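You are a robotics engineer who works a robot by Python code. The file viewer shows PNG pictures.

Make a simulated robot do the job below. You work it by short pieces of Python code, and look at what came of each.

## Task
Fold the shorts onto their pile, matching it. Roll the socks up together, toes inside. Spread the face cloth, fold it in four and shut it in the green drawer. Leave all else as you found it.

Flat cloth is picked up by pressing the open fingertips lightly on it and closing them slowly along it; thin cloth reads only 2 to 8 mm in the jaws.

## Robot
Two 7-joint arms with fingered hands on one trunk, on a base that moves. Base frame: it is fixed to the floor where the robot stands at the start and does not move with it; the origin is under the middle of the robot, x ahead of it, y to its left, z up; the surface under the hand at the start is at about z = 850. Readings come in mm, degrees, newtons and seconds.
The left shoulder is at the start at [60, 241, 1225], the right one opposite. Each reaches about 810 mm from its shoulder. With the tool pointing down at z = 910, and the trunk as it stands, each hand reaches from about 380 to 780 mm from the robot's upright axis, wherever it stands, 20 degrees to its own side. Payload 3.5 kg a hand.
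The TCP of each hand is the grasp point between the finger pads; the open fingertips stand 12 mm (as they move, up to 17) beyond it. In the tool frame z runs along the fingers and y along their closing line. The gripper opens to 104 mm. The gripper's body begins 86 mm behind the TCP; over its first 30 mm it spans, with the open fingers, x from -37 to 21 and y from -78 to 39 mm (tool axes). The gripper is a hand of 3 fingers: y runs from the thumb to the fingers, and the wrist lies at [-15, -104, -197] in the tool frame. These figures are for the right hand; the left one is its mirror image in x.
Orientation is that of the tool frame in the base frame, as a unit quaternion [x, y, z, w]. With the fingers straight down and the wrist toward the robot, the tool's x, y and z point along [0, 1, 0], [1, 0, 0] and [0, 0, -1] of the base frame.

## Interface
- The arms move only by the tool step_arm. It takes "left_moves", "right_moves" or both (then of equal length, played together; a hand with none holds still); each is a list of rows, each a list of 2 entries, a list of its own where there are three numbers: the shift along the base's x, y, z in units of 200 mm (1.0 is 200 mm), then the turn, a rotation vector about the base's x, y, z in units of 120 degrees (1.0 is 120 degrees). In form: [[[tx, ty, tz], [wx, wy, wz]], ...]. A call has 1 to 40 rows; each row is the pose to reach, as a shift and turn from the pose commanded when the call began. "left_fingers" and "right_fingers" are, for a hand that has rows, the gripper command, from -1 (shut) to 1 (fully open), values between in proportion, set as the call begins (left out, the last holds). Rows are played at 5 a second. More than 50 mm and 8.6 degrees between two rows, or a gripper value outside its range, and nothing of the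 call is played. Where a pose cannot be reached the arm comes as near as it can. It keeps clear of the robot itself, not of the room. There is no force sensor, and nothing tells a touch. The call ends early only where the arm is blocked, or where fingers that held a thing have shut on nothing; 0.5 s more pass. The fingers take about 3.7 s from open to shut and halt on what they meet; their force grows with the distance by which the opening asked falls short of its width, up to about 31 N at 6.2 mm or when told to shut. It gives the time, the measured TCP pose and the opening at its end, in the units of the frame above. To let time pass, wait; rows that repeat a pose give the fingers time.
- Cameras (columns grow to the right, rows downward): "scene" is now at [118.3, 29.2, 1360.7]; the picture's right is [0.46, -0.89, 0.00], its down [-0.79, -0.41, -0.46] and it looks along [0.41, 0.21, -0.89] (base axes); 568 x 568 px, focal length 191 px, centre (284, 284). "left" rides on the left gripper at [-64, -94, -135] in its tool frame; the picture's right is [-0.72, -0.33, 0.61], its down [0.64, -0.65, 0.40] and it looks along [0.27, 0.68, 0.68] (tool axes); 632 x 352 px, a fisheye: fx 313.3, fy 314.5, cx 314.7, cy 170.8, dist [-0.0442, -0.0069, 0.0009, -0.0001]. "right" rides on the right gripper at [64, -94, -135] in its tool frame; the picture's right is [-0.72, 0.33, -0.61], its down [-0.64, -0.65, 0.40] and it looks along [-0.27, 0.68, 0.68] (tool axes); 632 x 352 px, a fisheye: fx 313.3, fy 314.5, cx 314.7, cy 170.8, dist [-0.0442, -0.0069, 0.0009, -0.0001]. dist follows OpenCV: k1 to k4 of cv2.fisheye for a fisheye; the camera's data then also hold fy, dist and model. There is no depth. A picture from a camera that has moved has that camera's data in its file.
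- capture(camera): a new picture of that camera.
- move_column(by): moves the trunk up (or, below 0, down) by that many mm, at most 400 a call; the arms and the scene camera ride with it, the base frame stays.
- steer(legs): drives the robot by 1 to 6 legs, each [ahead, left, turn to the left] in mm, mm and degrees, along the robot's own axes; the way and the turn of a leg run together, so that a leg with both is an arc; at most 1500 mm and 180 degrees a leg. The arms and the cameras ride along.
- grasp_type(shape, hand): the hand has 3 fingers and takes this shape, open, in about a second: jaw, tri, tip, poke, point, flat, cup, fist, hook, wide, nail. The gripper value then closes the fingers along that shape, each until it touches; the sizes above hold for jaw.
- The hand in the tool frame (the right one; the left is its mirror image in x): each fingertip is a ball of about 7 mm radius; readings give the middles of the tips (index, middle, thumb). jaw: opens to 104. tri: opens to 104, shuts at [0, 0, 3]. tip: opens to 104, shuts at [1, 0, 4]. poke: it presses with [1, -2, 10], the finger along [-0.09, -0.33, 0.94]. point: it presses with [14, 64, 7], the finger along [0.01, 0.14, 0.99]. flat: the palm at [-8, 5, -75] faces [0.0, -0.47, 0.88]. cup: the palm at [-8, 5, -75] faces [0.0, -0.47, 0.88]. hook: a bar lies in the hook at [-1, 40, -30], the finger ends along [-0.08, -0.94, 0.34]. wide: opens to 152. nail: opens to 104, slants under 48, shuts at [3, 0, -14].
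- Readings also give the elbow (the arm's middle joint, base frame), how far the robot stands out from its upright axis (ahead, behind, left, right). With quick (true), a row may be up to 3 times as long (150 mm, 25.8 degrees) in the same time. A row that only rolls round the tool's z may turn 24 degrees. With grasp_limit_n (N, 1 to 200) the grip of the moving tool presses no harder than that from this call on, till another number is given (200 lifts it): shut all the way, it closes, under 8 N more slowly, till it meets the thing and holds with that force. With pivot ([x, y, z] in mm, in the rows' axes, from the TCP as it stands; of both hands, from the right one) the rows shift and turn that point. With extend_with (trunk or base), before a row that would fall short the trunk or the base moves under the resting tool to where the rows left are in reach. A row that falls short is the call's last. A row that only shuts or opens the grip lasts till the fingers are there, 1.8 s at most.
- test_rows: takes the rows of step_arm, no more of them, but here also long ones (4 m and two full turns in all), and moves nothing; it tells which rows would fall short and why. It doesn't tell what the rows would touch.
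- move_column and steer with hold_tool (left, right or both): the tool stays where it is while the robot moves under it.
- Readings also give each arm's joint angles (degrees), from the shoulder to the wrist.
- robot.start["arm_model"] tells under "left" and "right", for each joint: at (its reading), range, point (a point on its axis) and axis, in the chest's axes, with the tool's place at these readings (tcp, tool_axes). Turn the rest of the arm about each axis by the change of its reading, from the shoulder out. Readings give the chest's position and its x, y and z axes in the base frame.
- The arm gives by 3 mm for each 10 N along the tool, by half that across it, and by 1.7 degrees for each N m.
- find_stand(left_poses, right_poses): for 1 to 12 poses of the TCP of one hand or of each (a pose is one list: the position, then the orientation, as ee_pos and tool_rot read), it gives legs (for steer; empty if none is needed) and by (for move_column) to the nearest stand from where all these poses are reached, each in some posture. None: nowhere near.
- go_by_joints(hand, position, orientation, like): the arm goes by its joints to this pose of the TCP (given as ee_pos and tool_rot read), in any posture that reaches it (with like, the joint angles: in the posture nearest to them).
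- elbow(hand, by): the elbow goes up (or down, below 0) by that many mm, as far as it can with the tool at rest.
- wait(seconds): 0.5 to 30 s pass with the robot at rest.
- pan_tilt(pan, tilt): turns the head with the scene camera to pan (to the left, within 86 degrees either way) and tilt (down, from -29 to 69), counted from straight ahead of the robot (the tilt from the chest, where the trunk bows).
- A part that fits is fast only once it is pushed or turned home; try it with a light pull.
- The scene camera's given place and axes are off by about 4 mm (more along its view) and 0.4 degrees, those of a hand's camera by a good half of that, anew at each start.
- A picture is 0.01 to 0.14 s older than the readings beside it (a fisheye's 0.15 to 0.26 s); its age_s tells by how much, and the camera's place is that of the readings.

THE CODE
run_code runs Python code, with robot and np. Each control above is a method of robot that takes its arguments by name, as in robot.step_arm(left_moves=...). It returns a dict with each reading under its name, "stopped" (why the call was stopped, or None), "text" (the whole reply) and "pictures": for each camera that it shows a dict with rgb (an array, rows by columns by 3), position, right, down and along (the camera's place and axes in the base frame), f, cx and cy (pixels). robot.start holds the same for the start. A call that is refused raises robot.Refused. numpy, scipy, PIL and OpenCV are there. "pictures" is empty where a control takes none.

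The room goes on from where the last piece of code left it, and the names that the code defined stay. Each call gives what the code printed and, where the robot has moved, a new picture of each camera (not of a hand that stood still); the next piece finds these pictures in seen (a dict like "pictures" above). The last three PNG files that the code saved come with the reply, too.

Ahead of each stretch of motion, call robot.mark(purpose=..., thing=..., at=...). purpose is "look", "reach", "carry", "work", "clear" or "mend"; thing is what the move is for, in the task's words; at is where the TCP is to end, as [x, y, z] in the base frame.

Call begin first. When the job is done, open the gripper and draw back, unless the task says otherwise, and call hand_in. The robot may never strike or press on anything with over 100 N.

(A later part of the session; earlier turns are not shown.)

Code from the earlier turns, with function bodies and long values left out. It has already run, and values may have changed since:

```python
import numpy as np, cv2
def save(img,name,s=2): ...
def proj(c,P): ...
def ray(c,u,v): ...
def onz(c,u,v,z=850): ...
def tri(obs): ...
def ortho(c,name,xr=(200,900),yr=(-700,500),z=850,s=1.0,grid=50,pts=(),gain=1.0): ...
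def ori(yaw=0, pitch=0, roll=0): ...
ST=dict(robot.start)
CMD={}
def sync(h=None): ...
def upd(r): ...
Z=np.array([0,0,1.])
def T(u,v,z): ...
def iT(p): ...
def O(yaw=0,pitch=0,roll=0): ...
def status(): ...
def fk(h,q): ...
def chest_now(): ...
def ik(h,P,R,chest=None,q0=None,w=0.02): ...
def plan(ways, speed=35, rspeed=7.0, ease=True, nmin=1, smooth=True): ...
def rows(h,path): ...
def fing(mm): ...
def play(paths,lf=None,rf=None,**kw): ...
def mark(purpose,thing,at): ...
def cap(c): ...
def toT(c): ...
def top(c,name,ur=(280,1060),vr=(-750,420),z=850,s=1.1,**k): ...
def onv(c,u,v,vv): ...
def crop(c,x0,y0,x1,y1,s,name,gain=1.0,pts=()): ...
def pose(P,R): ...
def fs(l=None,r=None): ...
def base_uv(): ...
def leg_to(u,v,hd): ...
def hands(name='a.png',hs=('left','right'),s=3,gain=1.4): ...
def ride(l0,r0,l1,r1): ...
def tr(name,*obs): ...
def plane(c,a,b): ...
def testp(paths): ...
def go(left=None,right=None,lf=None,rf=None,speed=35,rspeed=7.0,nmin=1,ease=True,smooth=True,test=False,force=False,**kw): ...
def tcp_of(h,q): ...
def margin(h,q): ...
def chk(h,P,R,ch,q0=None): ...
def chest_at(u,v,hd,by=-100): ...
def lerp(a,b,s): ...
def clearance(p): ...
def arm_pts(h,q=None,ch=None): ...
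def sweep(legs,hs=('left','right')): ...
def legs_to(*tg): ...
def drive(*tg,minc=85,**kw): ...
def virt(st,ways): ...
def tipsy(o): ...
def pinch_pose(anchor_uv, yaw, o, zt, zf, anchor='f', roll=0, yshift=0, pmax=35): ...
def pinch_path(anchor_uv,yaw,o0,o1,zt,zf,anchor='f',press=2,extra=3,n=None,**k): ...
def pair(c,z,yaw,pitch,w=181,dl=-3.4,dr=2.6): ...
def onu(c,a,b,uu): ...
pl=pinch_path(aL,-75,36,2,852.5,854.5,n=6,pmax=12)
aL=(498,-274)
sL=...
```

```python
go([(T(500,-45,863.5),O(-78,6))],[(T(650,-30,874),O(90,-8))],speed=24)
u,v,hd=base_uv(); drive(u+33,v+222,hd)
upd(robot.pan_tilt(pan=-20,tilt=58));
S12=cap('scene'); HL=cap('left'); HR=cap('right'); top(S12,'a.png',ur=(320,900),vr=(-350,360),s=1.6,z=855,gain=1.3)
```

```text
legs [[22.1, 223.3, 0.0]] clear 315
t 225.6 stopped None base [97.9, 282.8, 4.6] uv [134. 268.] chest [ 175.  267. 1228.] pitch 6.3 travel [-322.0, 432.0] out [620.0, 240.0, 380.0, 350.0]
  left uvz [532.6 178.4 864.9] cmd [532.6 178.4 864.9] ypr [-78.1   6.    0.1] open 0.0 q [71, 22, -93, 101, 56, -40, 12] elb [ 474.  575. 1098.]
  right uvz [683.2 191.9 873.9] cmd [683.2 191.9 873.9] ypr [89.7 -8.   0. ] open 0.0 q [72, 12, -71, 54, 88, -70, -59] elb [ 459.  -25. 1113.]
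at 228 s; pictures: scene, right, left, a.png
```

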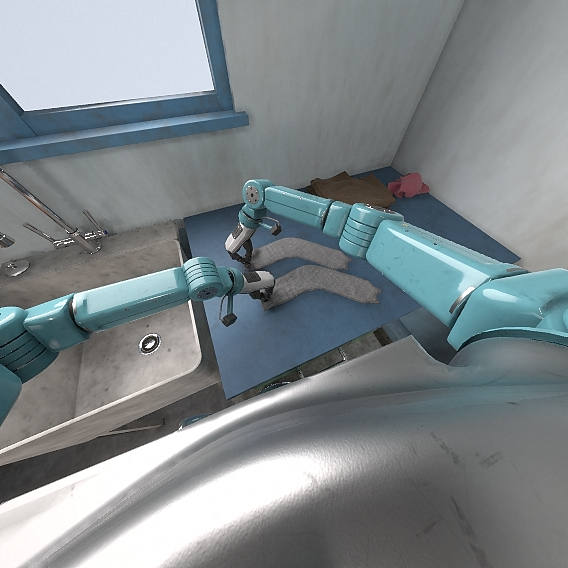

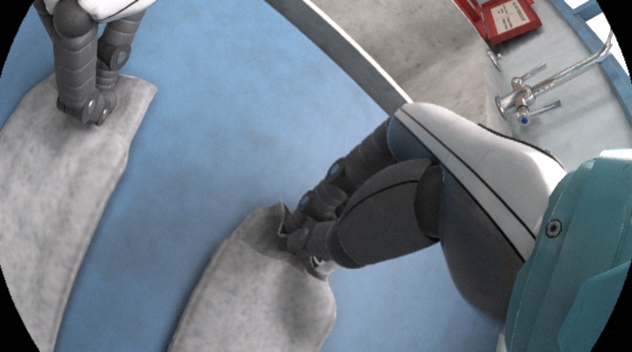

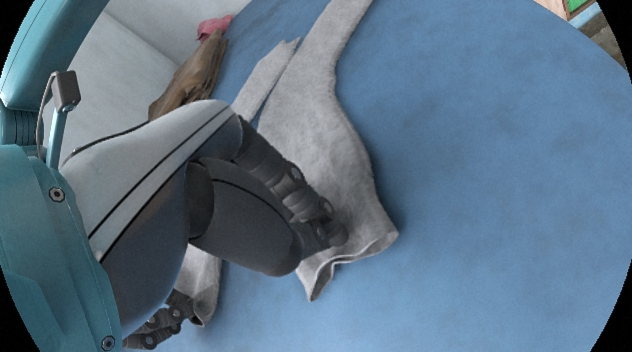

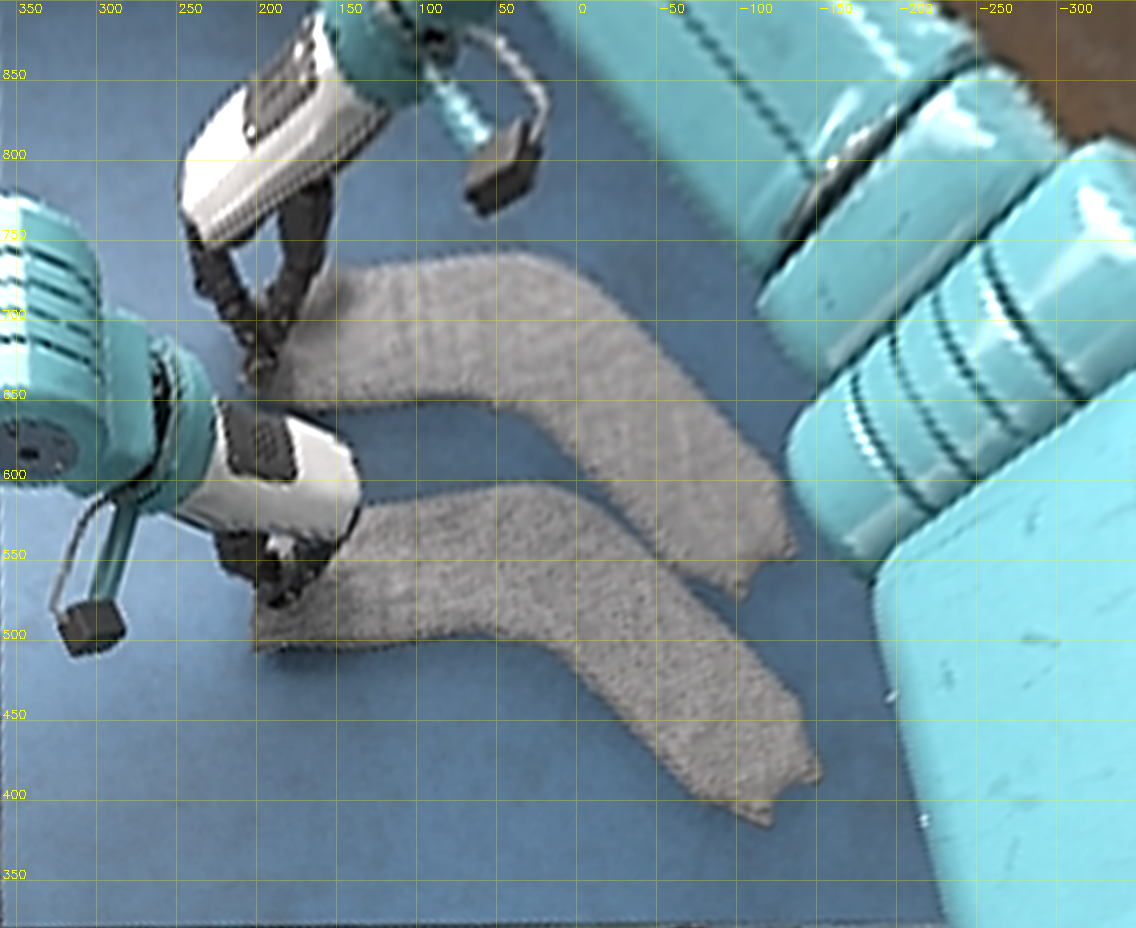

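```python
mark("clear","socks",T(683,195,905))
go([(T(532,178,885),O(-78,5))],[(T(683,192,868),O(90,-4))],nmin=3,lf=58)
go([(T(535,180,915),O(-80,3))],[(T(683,196,872),O(90,-2))],rf=58,nmin=6)
mark("reach","socks",T(580,-85,863))
aL=(692,118); aR=(606,-62)
sL=pinch_pose(aL,-86,58,853.5,854); sR=pinch_pose(aR,42,58,853.5,854); print(iT(sL[0]).round(),iT(sR[0]).round())
L=[(T(540,185,935),O(-80,3)),(T(570,190,940),O(-82,3)),(sL[0]+45*Z,sL[1])]; Rr=[(T(683,185,915),O(88,0)),(T(630,20,935),O(62,0)),(sR[0]+45*Z,sR[1])]
go(L,Rr,speed=[20,36,28]); status()
HL=cap('left'); HR=cap('right')
top(HL,'a.png',ur=(460,780),vr=(0,260),s=3,z=855,gain=1.2,grid=20); top(HR,'b.png',ur=(460,780),vr=(-180,80),s=3,z=855,gain=1.3,grid=20)
```

```text
[690. 154. 864.] [580. -86. 864.]
t 235.1 stopped None base [97.9, 283.2, 4.6] uv [134. 268.] chest [ 175.  267. 1228.] pitch 6.3 travel [-322.0, 432.0] out [620.0, 240.0, 300.0, 590.0]
  left uvz [689.7 154.2 908.9] cmd [689.5 153.5 909.3] ypr [-85.9   1.4  -0.3] open 56.6 q [79, -2, -80, 44, 98, -56, -47] elb [ 494.  452. 1140.]
  right uvz [580.2 -85.7 909.3] cmd [579.6 -85.8 909.3] ypr [42.   1.3  0. ] open 58.6 q [49, 74, -57, 105, 90, -45, -24] elb [ 250. -261. 1157.]
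at 235 s; pictures: scene, right, left, a.png, b.png
```

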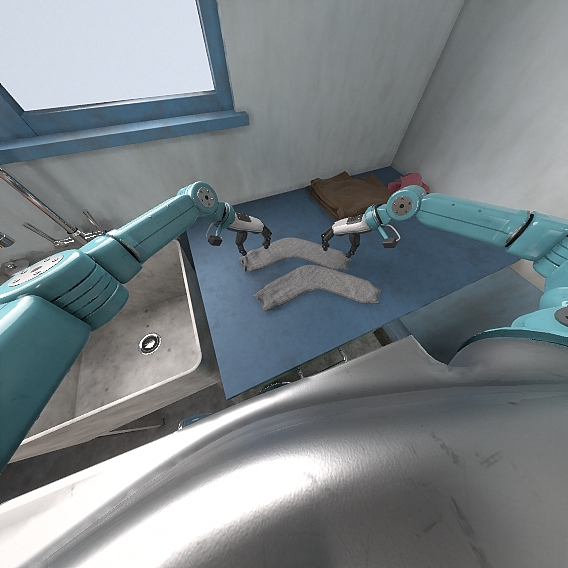

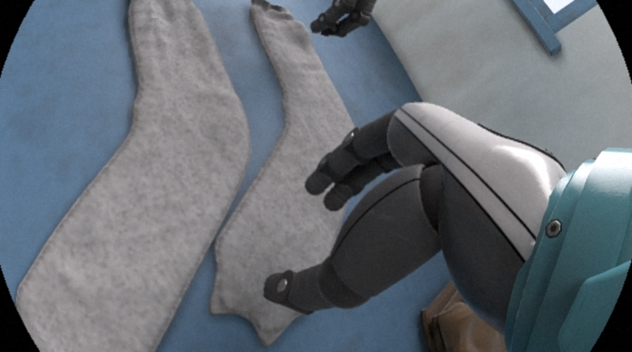

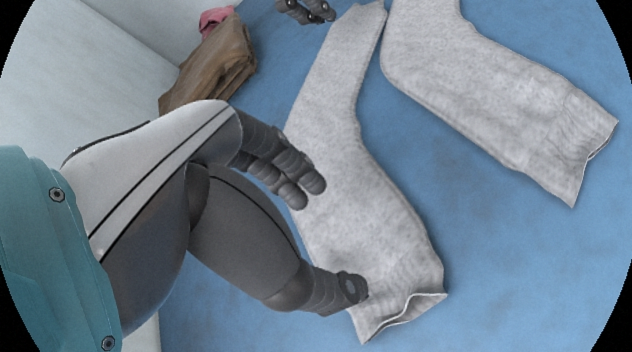

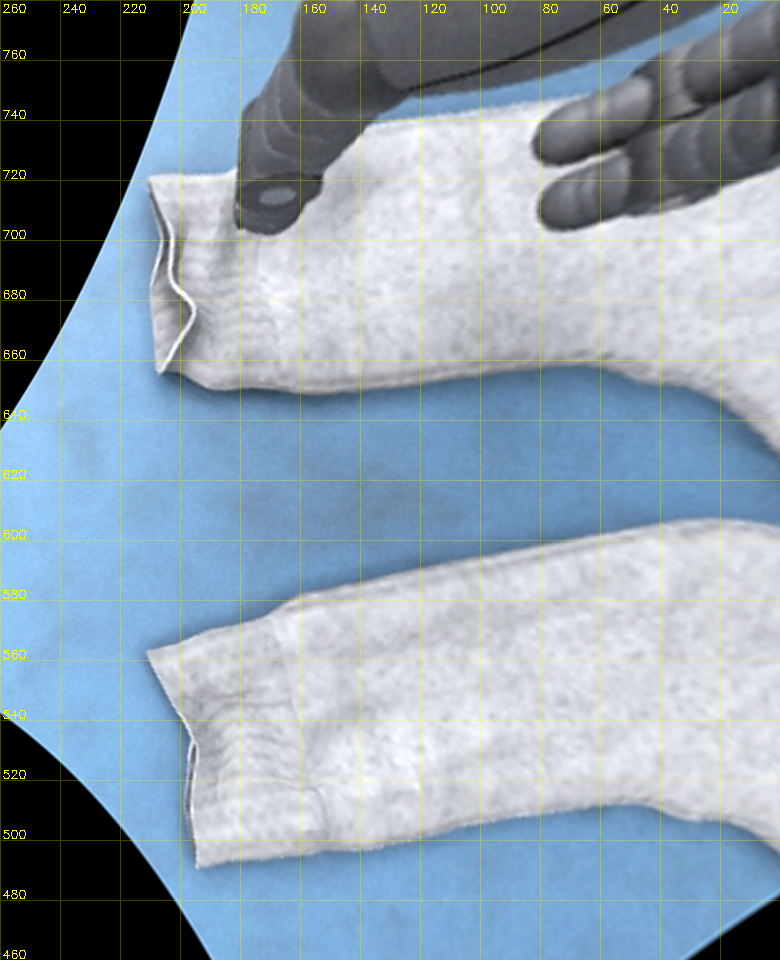

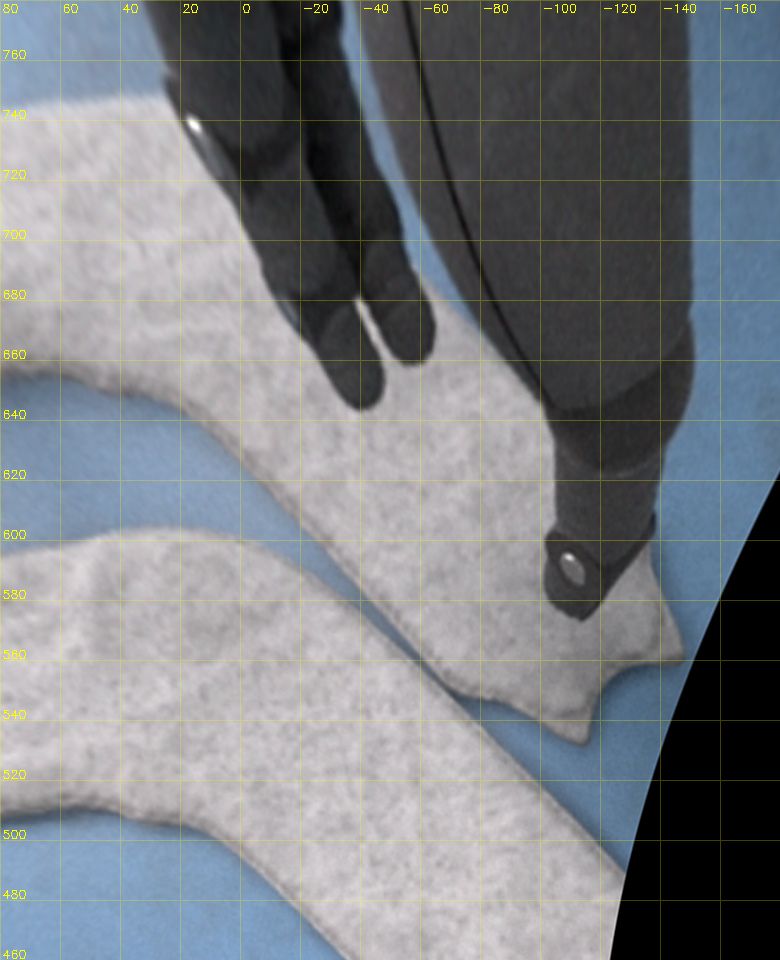

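```python
aL=(694,126); aR=(621,-68)
sL=pinch_pose(aL,-86,57,853.5,854); sR=pinch_pose(aR,40,58,853.5,854)
go([(sL[0]+12*Z,sL[1]),(sL[0]-2*Z,sL[1])],[(sR[0]+12*Z,sR[1]),(sR[0]-2*Z,sR[1])],speed=12); status()
pl=pinch_path(aL,-86,57,2,853.5,854,n=10,pmax=5,press=2.5); pr=pinch_path(aR,40,58,2,853.5,854,n=10,pmax=5,press=2.5)
play({'left':pl,'right':pr},lf=0,rf=0); status(); print(ST['left_fingertips'],ST['right_fingertips']); hands('b.png',s=2.5)
mark("carry","socks",T(470,-88,875))
go([(CMD['left'][0]+T(-10,3,50),CMD['left'][1])],[(CMD['right'][0]+T(-12,-4,50),CMD['right'][1])],speed=14); status(); print(ST['left_fingertips'],ST['right_fingertips'])
S12=cap('scene'); crop(S12,220,200,400,330,6,'a.png',1.4)
```

```text
t 236.5 stopped None base [97.9, 283.2, 4.6] uv [134. 268.] chest [ 175.  267. 1228.] pitch 6.3 travel [-322.0, 432.0] out [620.0, 240.0, 300.0, 580.0]
  left uvz [691.  161.5 863. ] cmd [691.6 161.  862.3] ypr [-85.8   1.2  -0.2] open 56.6 q [74, -4, -79, 36, 98, -54, -55] elb [ 485.  440. 1119.]
  right uvz [593.9 -90.2 863.7] cmd [593.7 -90.9 862.3] ypr [39.9  1.4 -0.1] open 58.6 q [48, 69, -61, 98, 88, -39, -26] elb [ 263. -252. 1137.]
t 239.5 stopped None base [97.9, 283.2, 4.6] uv [134. 268.] chest [ 175.  267. 1228.] pitch 6.3 travel [-322.0, 432.0] out [620.0, 240.0, 300.0, 570.0]
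  left uvz [693.8 130.3 863.5] cmd [693.7 129.8 862. ] ypr [-85.8   5.1  -0.1] open 0.0 q [74, -13, -74, 22, 101, -53, -65] elb [ 472.  397. 1124.]
  right uvz [618.4 -70.1 864.3] cmd [618.1 -70.5 862. ] ypr [39.9  5.  -0. ] open 0.0 q [48, 65, -60, 95, 88, -37, -27] elb [ 278. -242. 1124.]
[[-6.1, 1.5, 3.6], [10.9, -0.2, 4.3], [0.3, -13.0, 3.1]] [[6.5, 1.0, 3.7], [-10.7, 0.3, 3.6], [0.8, -10.5, 3.7]]
t 241.3 stopped None base [97.9, 283.2, 4.6] uv [134. 268.] chest [ 175.  267. 1228.] pitch 6.3 travel [-322.0, 432.0] out [610.0, 240.0, 300.0, 590.0]
  left uvz [683.7 133.7 912.2] cmd [683.7 132.8 912. ] ypr [-85.8   5.1  -0.1] open 0.0 q [80, -2, -84, 46, 103, -50, -48] elb [ 494.  452. 1142.]
  right uvz [606.4 -74.1 911.9] cmd [606.1 -74.5 912. ] ypr [40.   5.3  0.1] open 0.0 q [51, 71, -58, 102, 89, -41, -23] elb [ 263. -256. 1149.]
[[-6.1, 1.5, 3.6], [11.0, 0.8, 4.1], [0.3, -13.0, 3.1]] [[7.3, 1.3, 3.8], [-10.7, 0.3, 3.6], [0.8, -10.5, 3.7]]
at 241 s; pictures: scene, right, left, b.png, a.png
```

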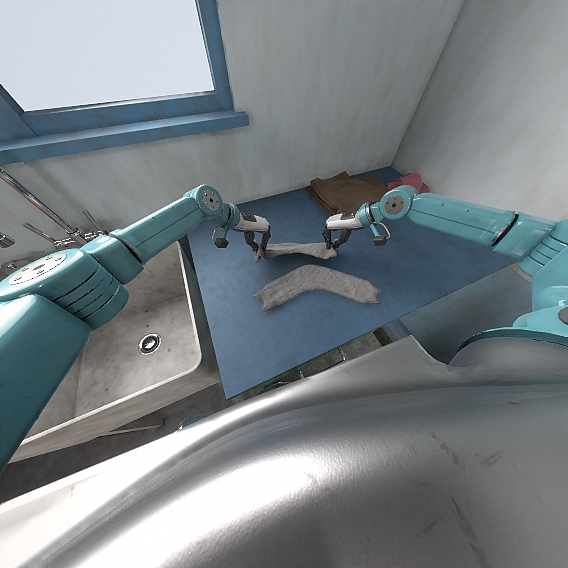

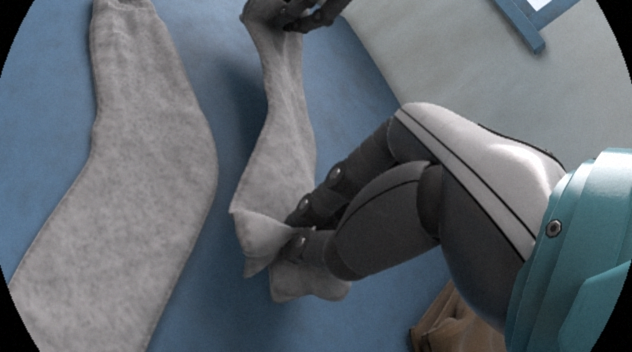

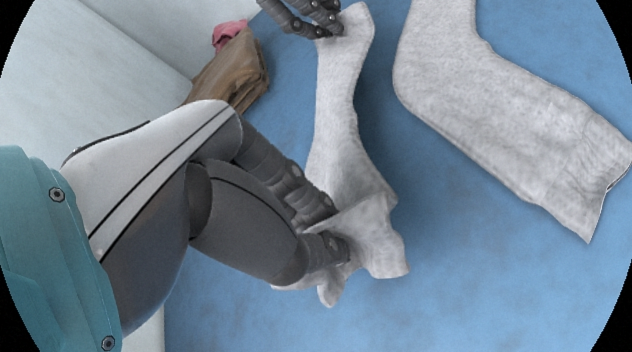

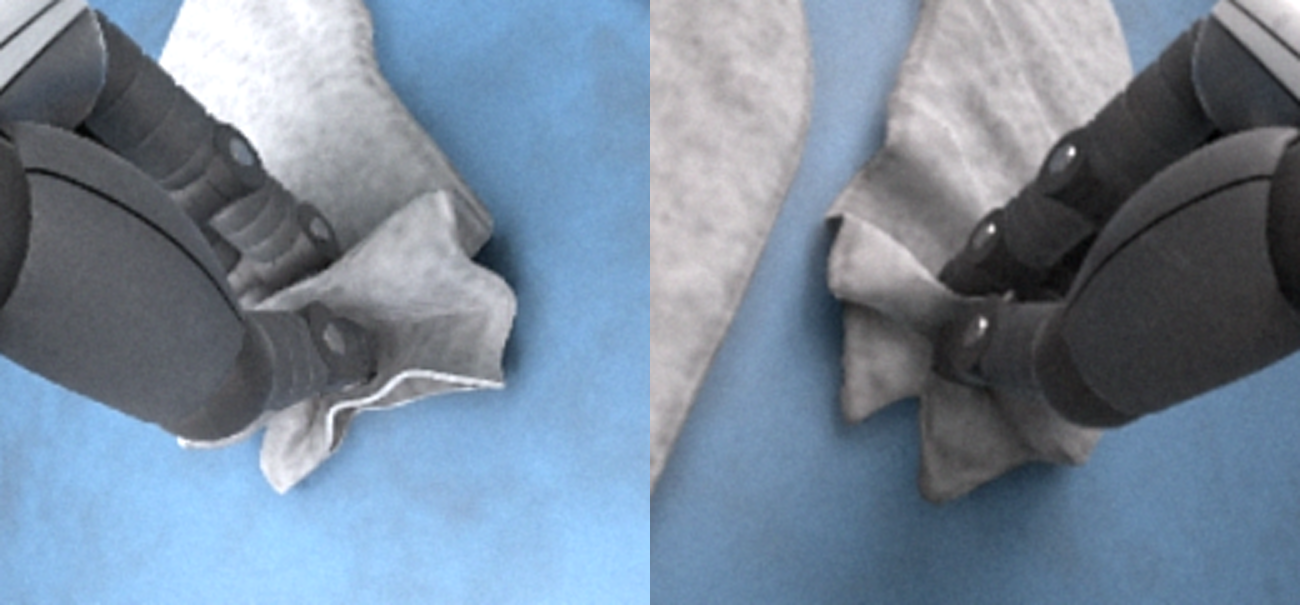

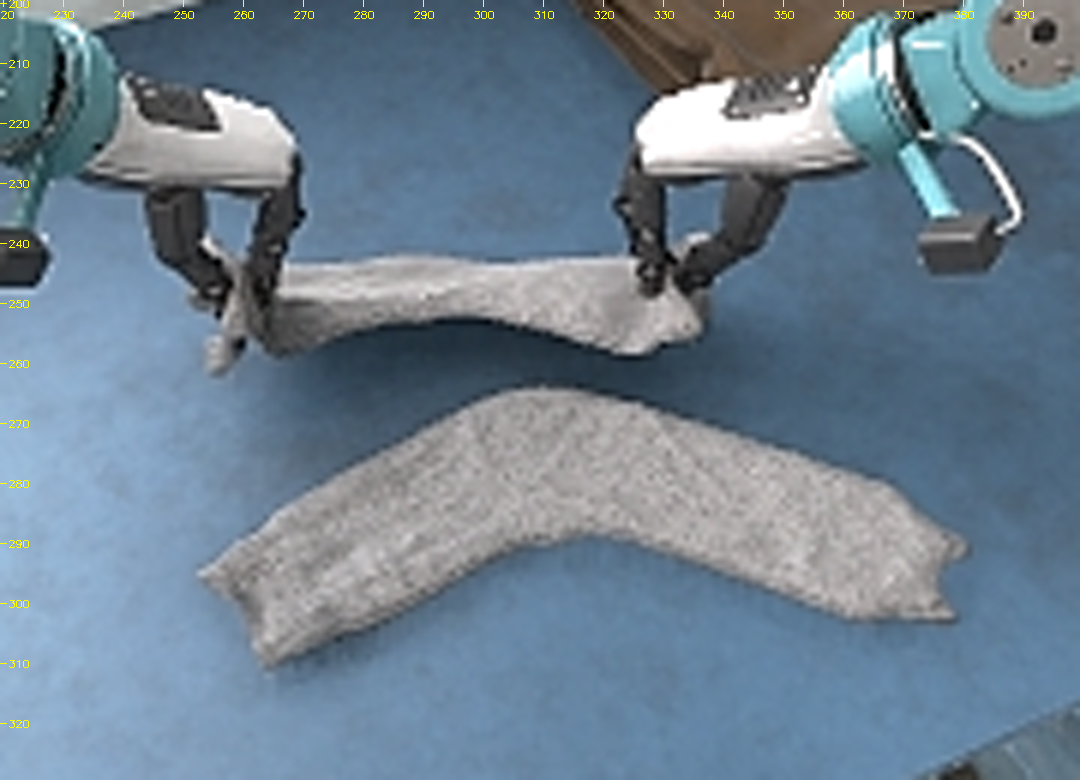

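```python
L=[(T(590,126,915),O(-82,5)),(T(560,123,892),O(-80,5)),(T(544,122,872),O(-80,5))]; Rr=[(T(520,-84,915),O(40,5)),(T(490,-85,892),O(40,5)),(T(474,-86,872),O(40,5))]
go(L,Rr,speed=[22,14,9]); status()
S12=cap('scene'); HL=cap('left'); HR=cap('right'); top(S12,'a.png',ur=(340,720),vr=(-220,280),s=2.4,z=858,gain=1.3)
```

```text
t 244.2 stopped None base [97.9, 283.2, 4.6] uv [134. 268.] chest [ 175.  267. 1228.] pitch 6.4 travel [-322.0, 432.0] out [450.0, 240.0, 320.0, 610.0]
  left uvz [544.4 122.3 872. ] cmd [544. 122. 872.] ypr [-79.8   5.2  -0.2] open 0.0 q [79, 10, -101, 90, 65, -35, 12] elb [ 497.  512. 1131.]
  right uvz [474.1 -85.8 871.9] cmd [474. -86. 872.] ypr [40.   5.1  0.1] open 0.0 q [35, 92, -66, 121, 88, -16, -23] elb [ 182. -277. 1217.]
at 244 s; pictures: scene, right, left, a.png
```

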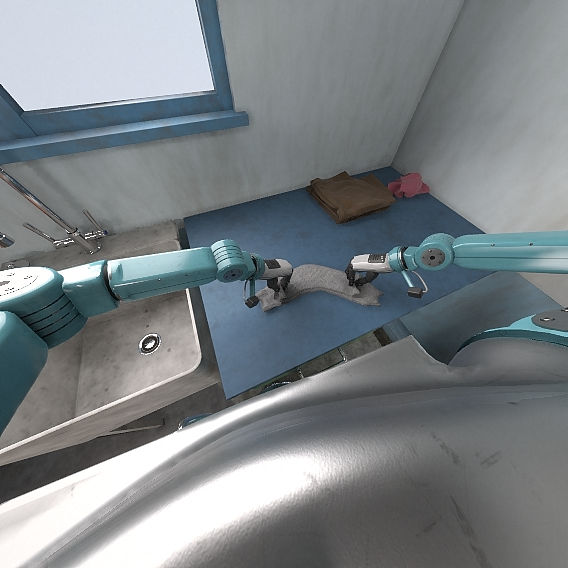

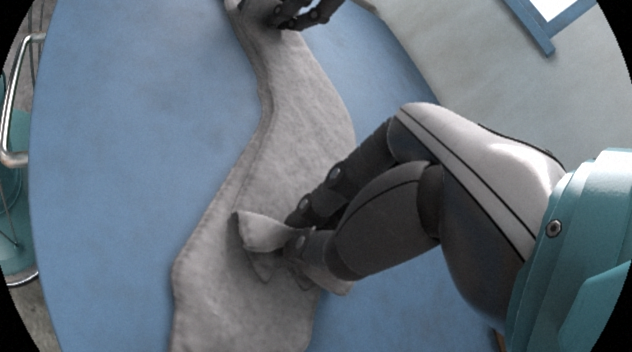

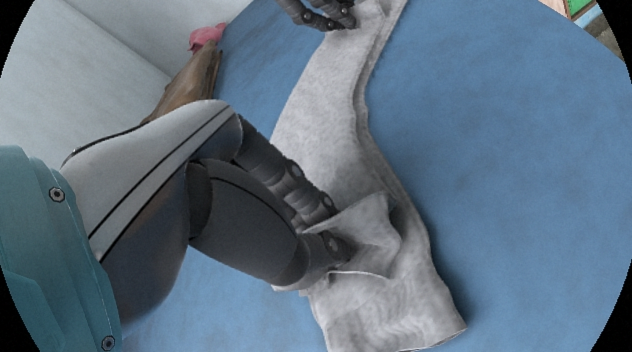

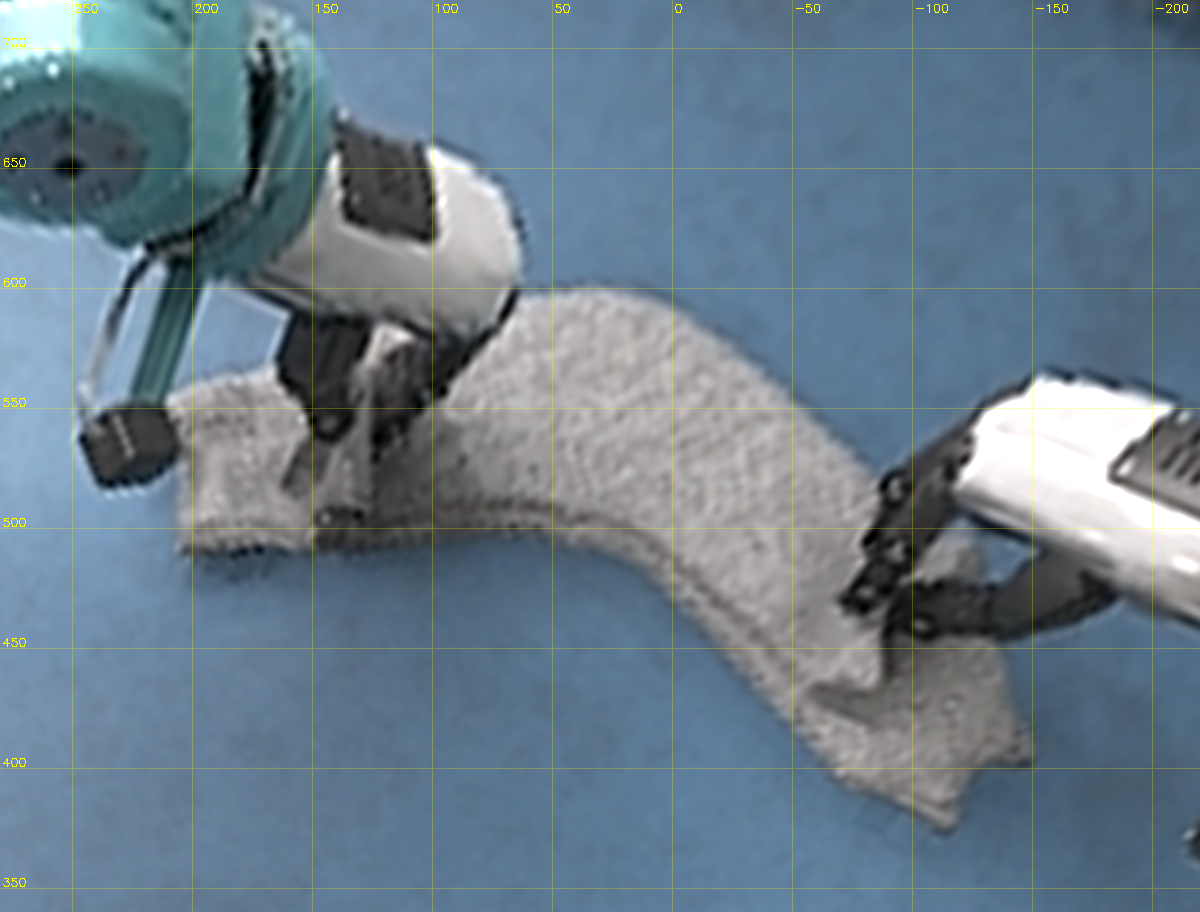

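```python
mark("clear","socks",T(450,-110,910))
def unpinch(anchor,yaw,o1,zt,zf,anchor_d='f',n=None):
    n=n or int(np.ceil(o1/5.6)); out=[]
    for i in range(n+2):
        s=min(1,(i+1)/n); out.append(pinch_pose(anchor,yaw,o1*s,zt,zf,anchor_d,pmax=6))
    return out
aL=(539,119); aR=(472,-80)
pl=unpinch(aL,-80,62,857,857); pr=unpinch(aR,40,62,857,857)
go([pl[0]],[pr[0]],speed=6)
play({'left':pl,'right':pr},lf=62,rf=62); status()
go([(T(533,156,895),O(-80,2)),(T(540,260,985),O(-70,2))],[(CMD['right'][0]+T(-2,-2,25),O(40,2)),(T(440,-125,925),O(40,6))],speed=[14,30]); status()
S12=cap('scene'); HL=cap('left'); HR=cap('right'); top(S12,'a.png',ur=(340,720),vr=(-220,280),s=2.4,z=858,gain=1.3)
```

```text
t 249.0 stopped None base [97.9, 283.2, 4.6] uv [134. 268.] chest [ 175.  267. 1228.] pitch 6.4 travel [-322.0, 432.0] out [440.0, 240.0, 340.0, 610.0]
  left uvz [532.9 156.3 867.6] cmd [532.5 156.  867.5] ypr [-79.8   1.    0.2] open 61.8 q [80, 14, -102, 96, 63, -39, 15] elb [ 497.  534. 1136.]
  right uvz [ 443.6 -103.5  867.2] cmd [ 443.2 -104.1  867.5] ypr [40.   1.1 -0.1] open 61.8 q [33, 96, -67, 124, 88, -16, -24] elb [ 171. -277. 1237.]
t 251.7 stopped None base [97.9, 283.2, 4.6] uv [134. 268.] chest [ 175.  267. 1227.] pitch 6.4 travel [-322.0, 432.0] out [450.0, 240.0, 460.0, 600.0]
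  left uvz [540.1 260.6 985.2] cmd [540. 260. 985.] ypr [-70.1   2.3   0. ] open 61.8 q [92, 36, -95, 120, 69, -49, 24] elb [ 476.  647. 1203.]
  right uvz [ 439.2 -123.8  925. ] cmd [ 440. -125.  925.] ypr [40.1  6.  -0.3] open 61.8 q [46, 106, -76, 126, 124, -19, -57] elb [ 133. -269. 1274.]
at 252 s; pictures: scene, right, left, a.png
```

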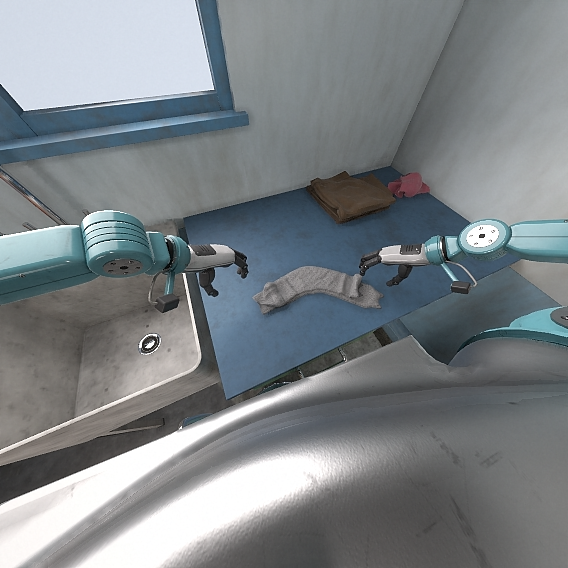

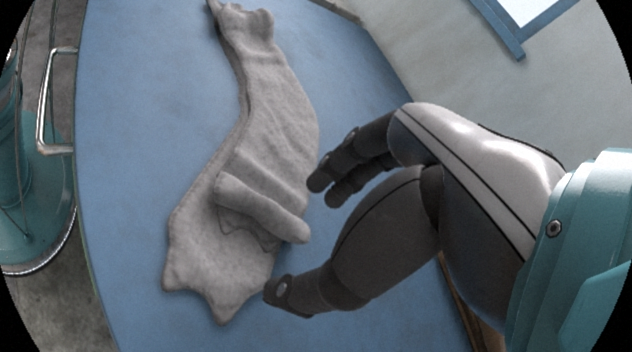

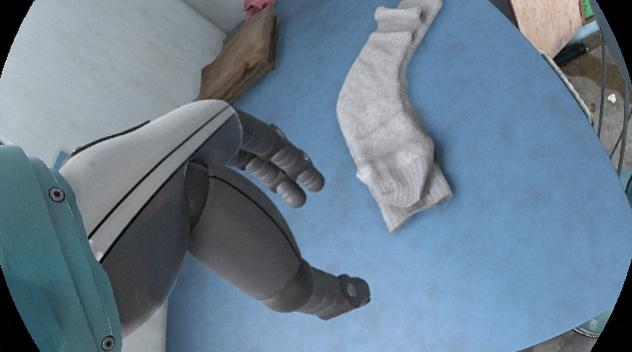

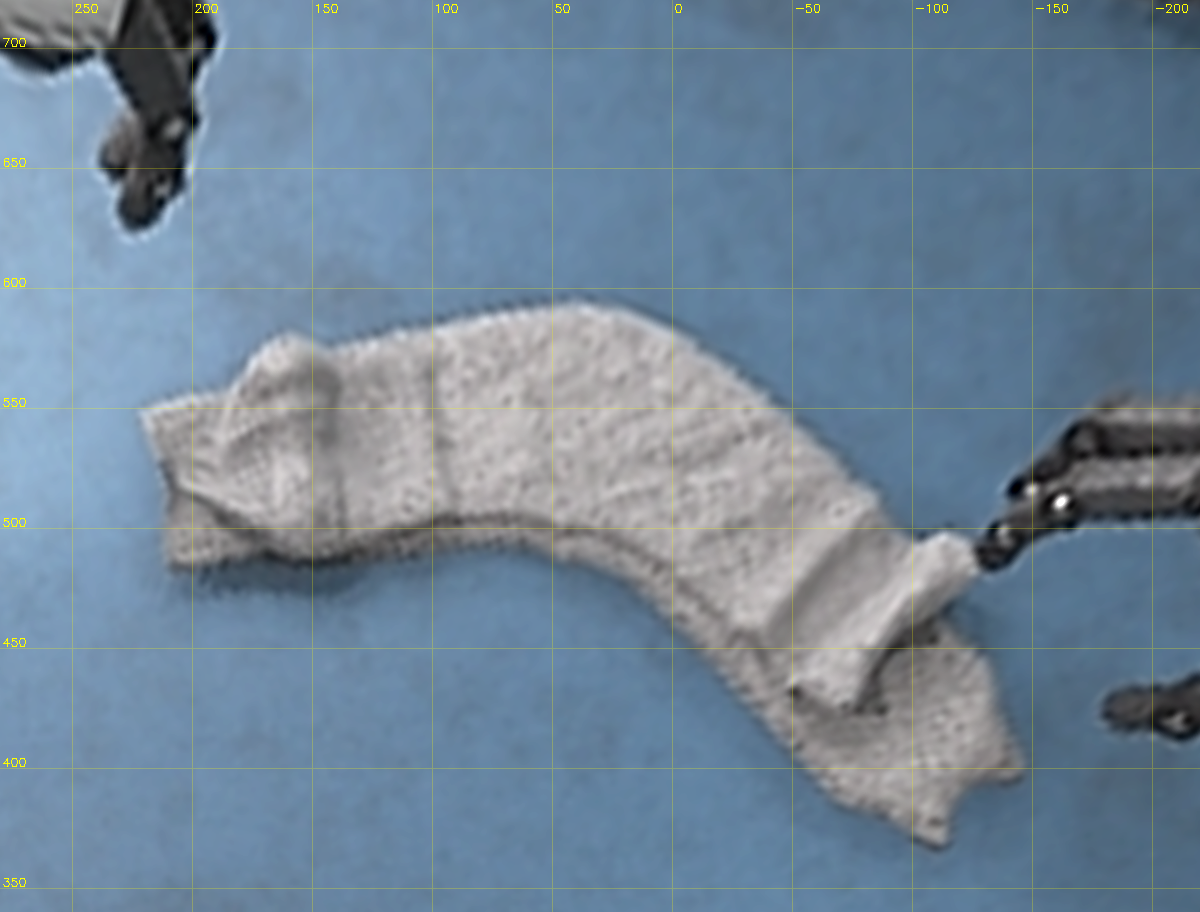

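```python
def cyc(c0,c1,yaw,p0,p1,z0=868,z1=885):
    return [(T(*c0,z0+40),O(yaw,p0-10)),(T(*c0,z0),O(yaw,p0))]+[(T(*lerp(c0,c1,s),z0+(z1-z0)*s),O(yaw,p0+(p1-p0)*s)) for s in (0.33,0.66,1)]
for st in [(134,268,-3),(110,340,-18),(140,390,-28),(70,300,-10)]:
    print(st)
    for c0,c1,yaw in [((440,-97),(465,-75),45),((520,-20),(540,20),68),((548,70),(540,120),96)]:
        print('   ',c0,end=' '); go(right=virt(st,cyc(c0,c1,yaw,38,-75)),test=True)
```

```text
(134, 268, -3)
    (440, -97) 24 rows; right hand would fall short: row 6, 7, 8 (row 6: joint 3, 5 at its end (1 is at the shoulder); short by 30.0 mm and 6.0 degrees; another posture of the arm reaches the last pose; with extend_with the robot looks for a place from which the rows are in reach)
    (520, -20) 27 rows; every row is in reach
    (548, 70) 31 rows; right hand would fall short: row 26, 27, 28, 29, 30, 31 (row 26: the arm would meet the other arm; short by 2.0 mm and 4.0 degrees; the last pose is in reach with the trunk moved by 100.0 mm; with extend_with the robot looks for a place from which the rows are in reach)
(110, 340, -18)
    (440, -97) 26 rows; every row is in reach
    (520, -20) 29 rows; every row is in reach
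    (548, 70) 33 rows; right hand would fall short: row 14, 15, 27, 28, 29, 30, 31, 32, 33 (row 14: the arm is stretched; short by 10.0 mm and 2.0 degrees; the last pose is in reach with the trunk moved by -200.0 mm; with extend_with the robot looks for a place from which the rows are in reach)
(140, 390, -28)
    (440, -97) 27 rows; every row is in reach
    (520, -20) 30 rows; every row is in reach
    (548, 70) 34 rows; right hand would fall short: row 14, 15, 16, 17, 18, 28, 29, 30, 31, 32, 33, 34 (row 14: the arm is stretched; short by 3.0 mm and 4.0 degrees; the last pose is in reach with the trunk moved by -200.0 mm; with extend_with the robot looks for a place from which the rows are in reach)
(70, 300, -10)
    (440, -97) 25 rows; every row is in reach
    (520, -20) 28 rows; every row is in reach
    (548, 70) 32 rows; right hand would fall short: row 29, 30, 31, 32 (row 29: the arm would meet the other arm; short by 2.0 mm and 4.0 degrees; the last pose is in reach with the trunk moved by -150.0 mm; with extend_with the robot looks for a place from which the rows are in reach)
at 252 s; pictures: scene
```

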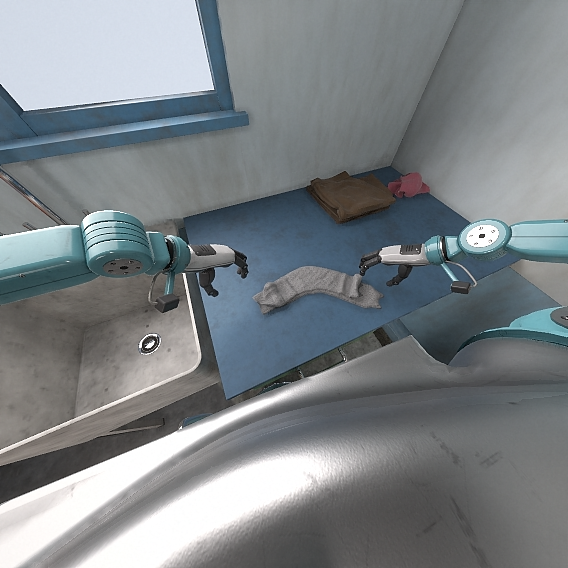

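```python
mark("reach","socks",T(440,-100,864))
drive(72,300,-10,hold_tool='both')
upd(robot.elbow(hand='right',by=-140)); sync(); status()
upd(robot.pan_tilt(pan=-18,tilt=55));
HR=cap('right'); HL=cap('left'); S12=cap('scene')
crop(HR,140,110,340,352,4,'a.png',1.5); top(HR,'b.png',ur=(340,560),vr=(-180,40),s=4,z=856,gain=1.4,grid=20)
```

```text
legs [[-65.3, 24.8, -7.1]] clear 237
t 254.1 stopped None base [31.2, 306.9, -2.9] uv [ 71. 300.] chest [ 112.  294. 1228.] pitch 6.3 travel [-322.0, 432.0] out [520.0, 240.0, 460.0, 600.0]
  left uvz [538.9 259.5 985.1] cmd [538.9 259.5 985.1] ypr [-70.    2.1  -0.3] open 61.8 q [93, 38, -95, 110, 74, -47, 18] elb [ 456.  641. 1207.]
  right uvz [ 437.2 -124.9  925.5] cmd [ 437.2 -124.9  925.5] ypr [39.7  6.   0.1] open 61.8 q [49, 83, -61, 106, 110, -39, -45] elb [  85. -246. 1190.]
t 256.0 stopped None base [31.1, 306.9, -2.9] uv [ 71. 300.] chest [ 112.  294. 1228.] pitch 6.4 travel [-322.0, 432.0] out [520.0, 240.0, 460.0, 550.0]
  left uvz [539.2 259.4 985. ] cmd [539.2 259.4 985. ] ypr [-70.    2.1  -0.3] open 61.8 q [93, 38, -95, 110, 74, -47, 18] elb [ 456.  641. 1207.]
  right uvz [ 437.2 -125.1  925.3] cmd [ 437.2 -125.1  925.3] ypr [39.6  6.   0.1] open 61.8 q [9, 54, 5, 106, 83, -72, -40] elb [  79. -192. 1049.]
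at 257 s; pictures: scene, a.png, b.png
```

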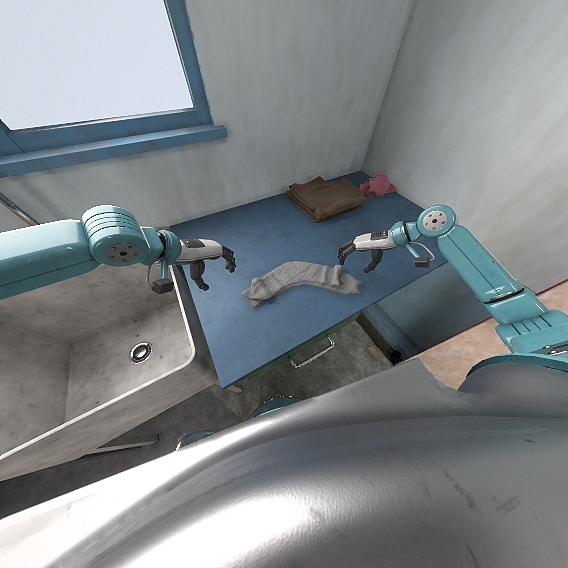

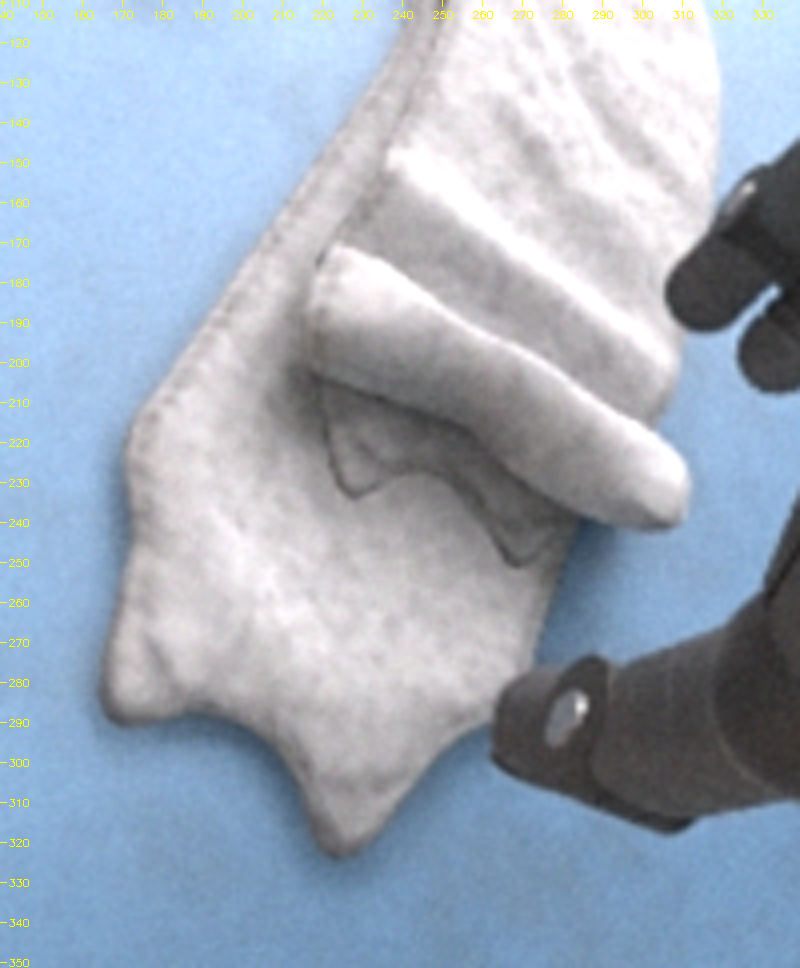

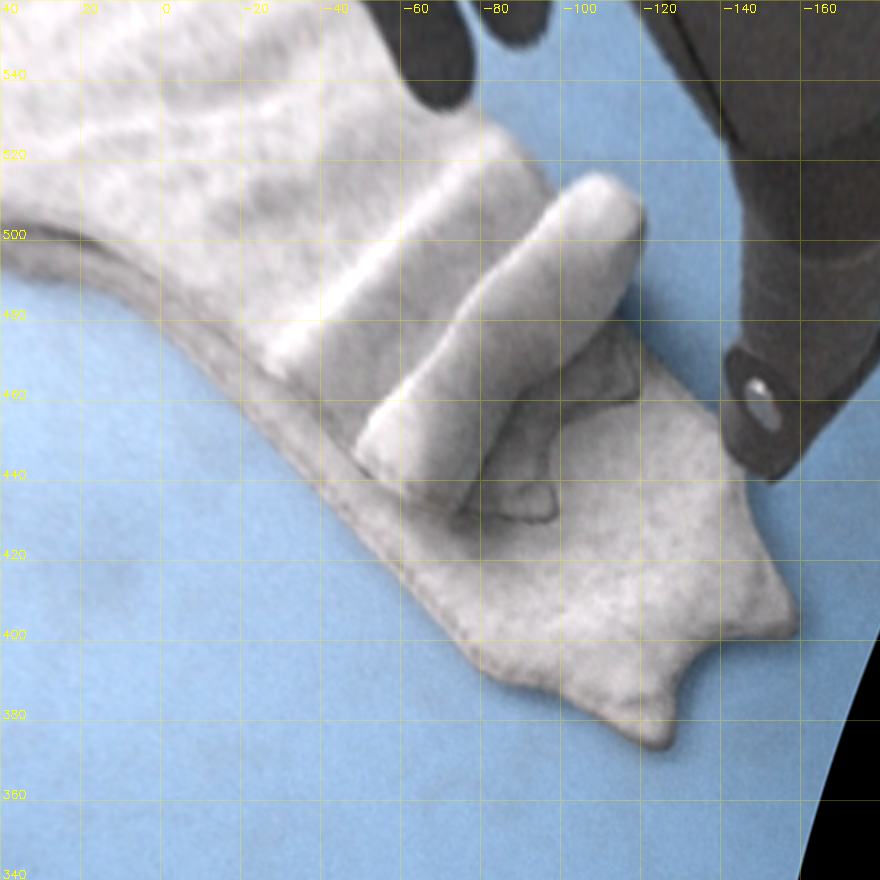

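```python
aR=(436,-100)
sR=pinch_pose(aR,42,48,852,855)
go(right=[(sR[0]+25*Z,sR[1])],rf=48,speed=12,nmin=4)
go(right=[(sR[0]-1.5*Z,sR[1])],speed=10); status()
pr=pinch_path(aR,42,48,2,852,855,n=9,pmax=18,press=2)
play({'right':pr},rf=0); status(); print(ST['right_fingertips']); hands('b.png',hs=('right',),s=3)
mark("work","socks",T(495,-55,880))
go(right=[(T(438,-98,890),O(42,8))],speed=10); status(); print(ST['right_fingertips']); hands('a.png',hs=('right',),s=3)
```

```text
t 259.6 stopped None base [31.1, 306.9, -2.9] uv [ 71. 300.] chest [ 111.  295. 1228.] pitch 6.3 travel [-322.0, 432.0] out [520.0, 240.0, 460.0, 540.0]
  left uvz [538.9 259.6 985.2] cmd [539.2 259.4 985. ] ypr [-70.    2.1  -0.3] open 61.8 q [93, 38, -95, 110, 74, -47, 18] elb [ 455.  641. 1208.]
  right uvz [ 413.3 -120.5  864. ] cmd [ 413.2 -120.5  862.5] ypr [42.4  4.  -0.2] open 47.4 q [2, 50, 5, 104, 80, -69, -48] elb [  59. -176. 1032.]
t 262.5 stopped None base [31.1, 306.9, -2.9] uv [ 71. 300.] chest [ 111.  295. 1228.] pitch 6.3 travel [-322.0, 432.0] out [520.0, 240.0, 460.0, 530.0]
  left uvz [538.7 259.7 985.2] cmd [539.2 259.4 985. ] ypr [-70.    2.1  -0.3] open 61.8 q [93, 38, -95, 110, 74, -47, 18] elb [ 455.  641. 1208.]
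  right uvz [ 432.3 -102.8  865.3] cmd [ 432.7 -103.   863. ] ypr [42.3 15.  -0.1] open 0.0 q [1, 44, 7, 101, 87, -65, -57] elb [  57. -158. 1012.]
[[5.8, 1.6, 3.1], [-11.7, 2.2, 4.5], [-1.0, -9.3, 2.7]]
t 264.6 stopped None base [31.1, 306.9, -2.9] uv [ 71. 300.] chest [ 112.  294. 1228.] pitch 6.3 travel [-322.0, 432.0] out [520.0, 240.0, 460.0, 540.0]
  left uvz [539.1 259.5 985.1] cmd [539.2 259.4 985. ] ypr [-70.    2.1  -0.3] open 61.8 q [93, 38, -95, 110, 74, -47, 18] elb [ 455.  641. 1208.]
  right uvz [439.  -97.8 889.9] cmd [438. -98. 890.] ypr [41.8  7.9  0. ] open 0.0 q [7, 49, 2, 106, 80, -69, -44] elb [  76. -174. 1028.]
[[6.6, -0.6, 3.2], [-11.4, 2.3, 5.5], [-1.1, -8.6, 3.4]]
at 265 s; pictures: scene, right, b.png, a.png
```

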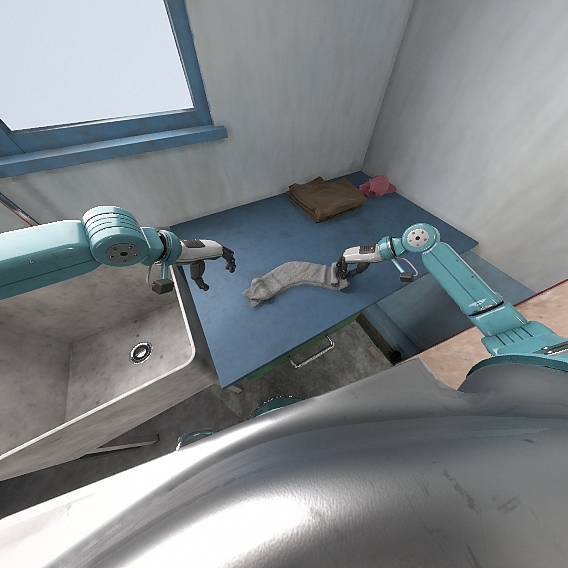

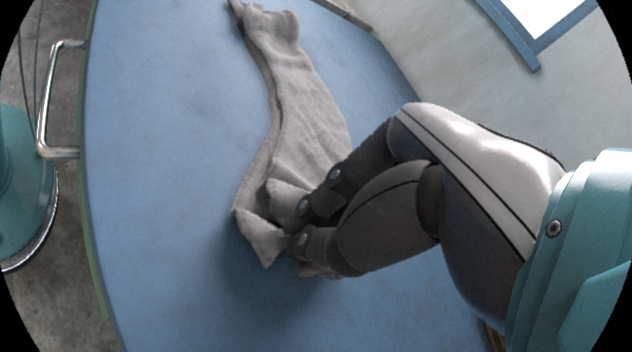

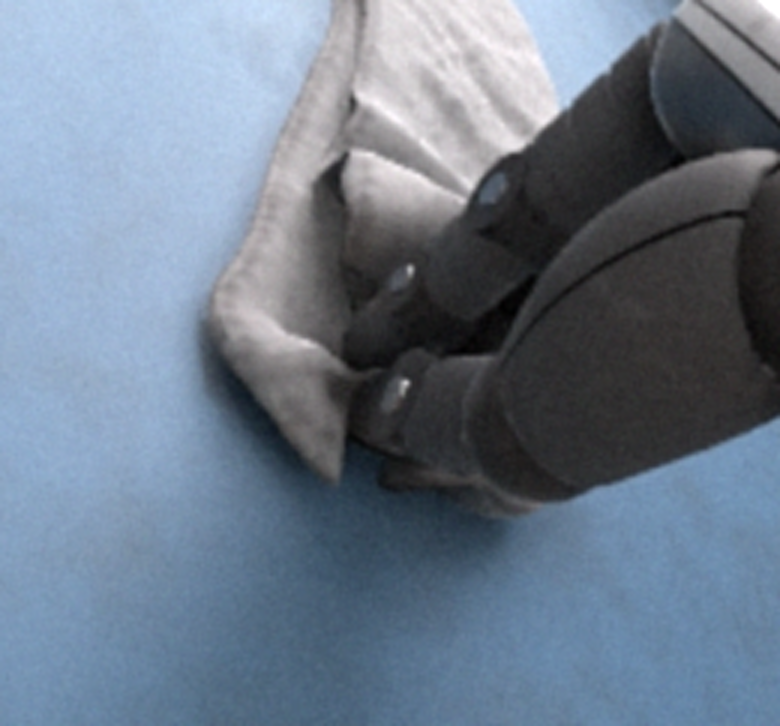

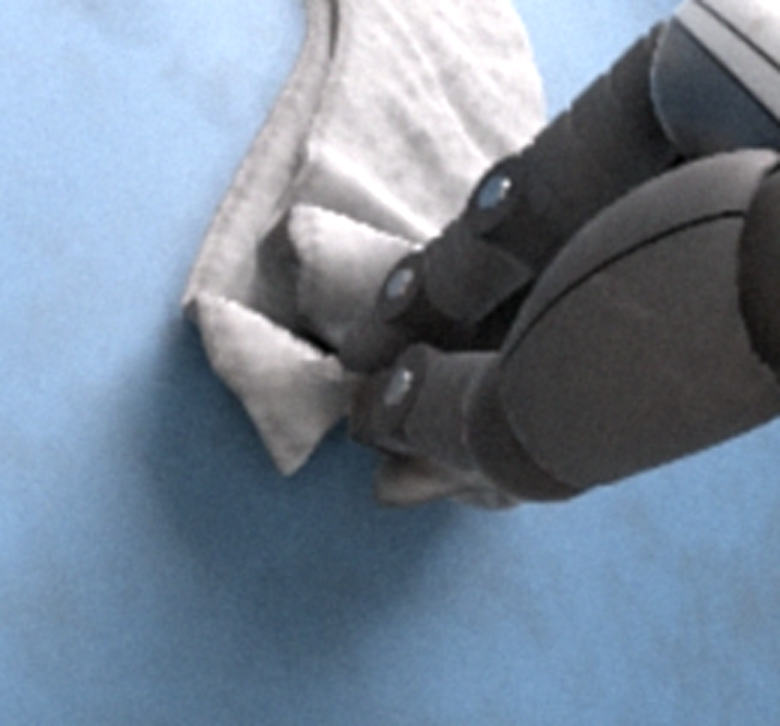

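```python
go(right=[(T(452,-86,900),O(42,-15)),(T(476,-66,897),O(43,-38)),(T(496,-48,880),O(44,-56))],speed=10); status()
HR=cap('right'); HL=cap('left'); S12=cap('scene')
crop(HR,140,90,400,352,4,'a.png',1.4); crop(HL,300,0,500,200,5,'b.png',1.2)
```

```text
t 267.5 stopped None base [31.1, 306.9, -2.9] uv [ 71. 300.] chest [ 112.  294. 1228.] pitch 6.3 travel [-322.0, 432.0] out [610.0, 240.0, 460.0, 410.0]
  left uvz [539.  259.4 985.2] cmd [539.2 259.4 985. ] ypr [-70.    2.1  -0.3] open 61.8 q [93, 38, -95, 110, 74, -47, 18] elb [ 455.  641. 1207.]
  right uvz [496.8 -47.1 880. ] cmd [496. -48. 880.] ypr [ 44.3 -56.    0.1] open 0.0 q [65, 22, -62, 66, 52, -109, -20] elb [ 321.  -83. 1088.]
at 269 s; pictures: scene, right, a.png, b.png
```

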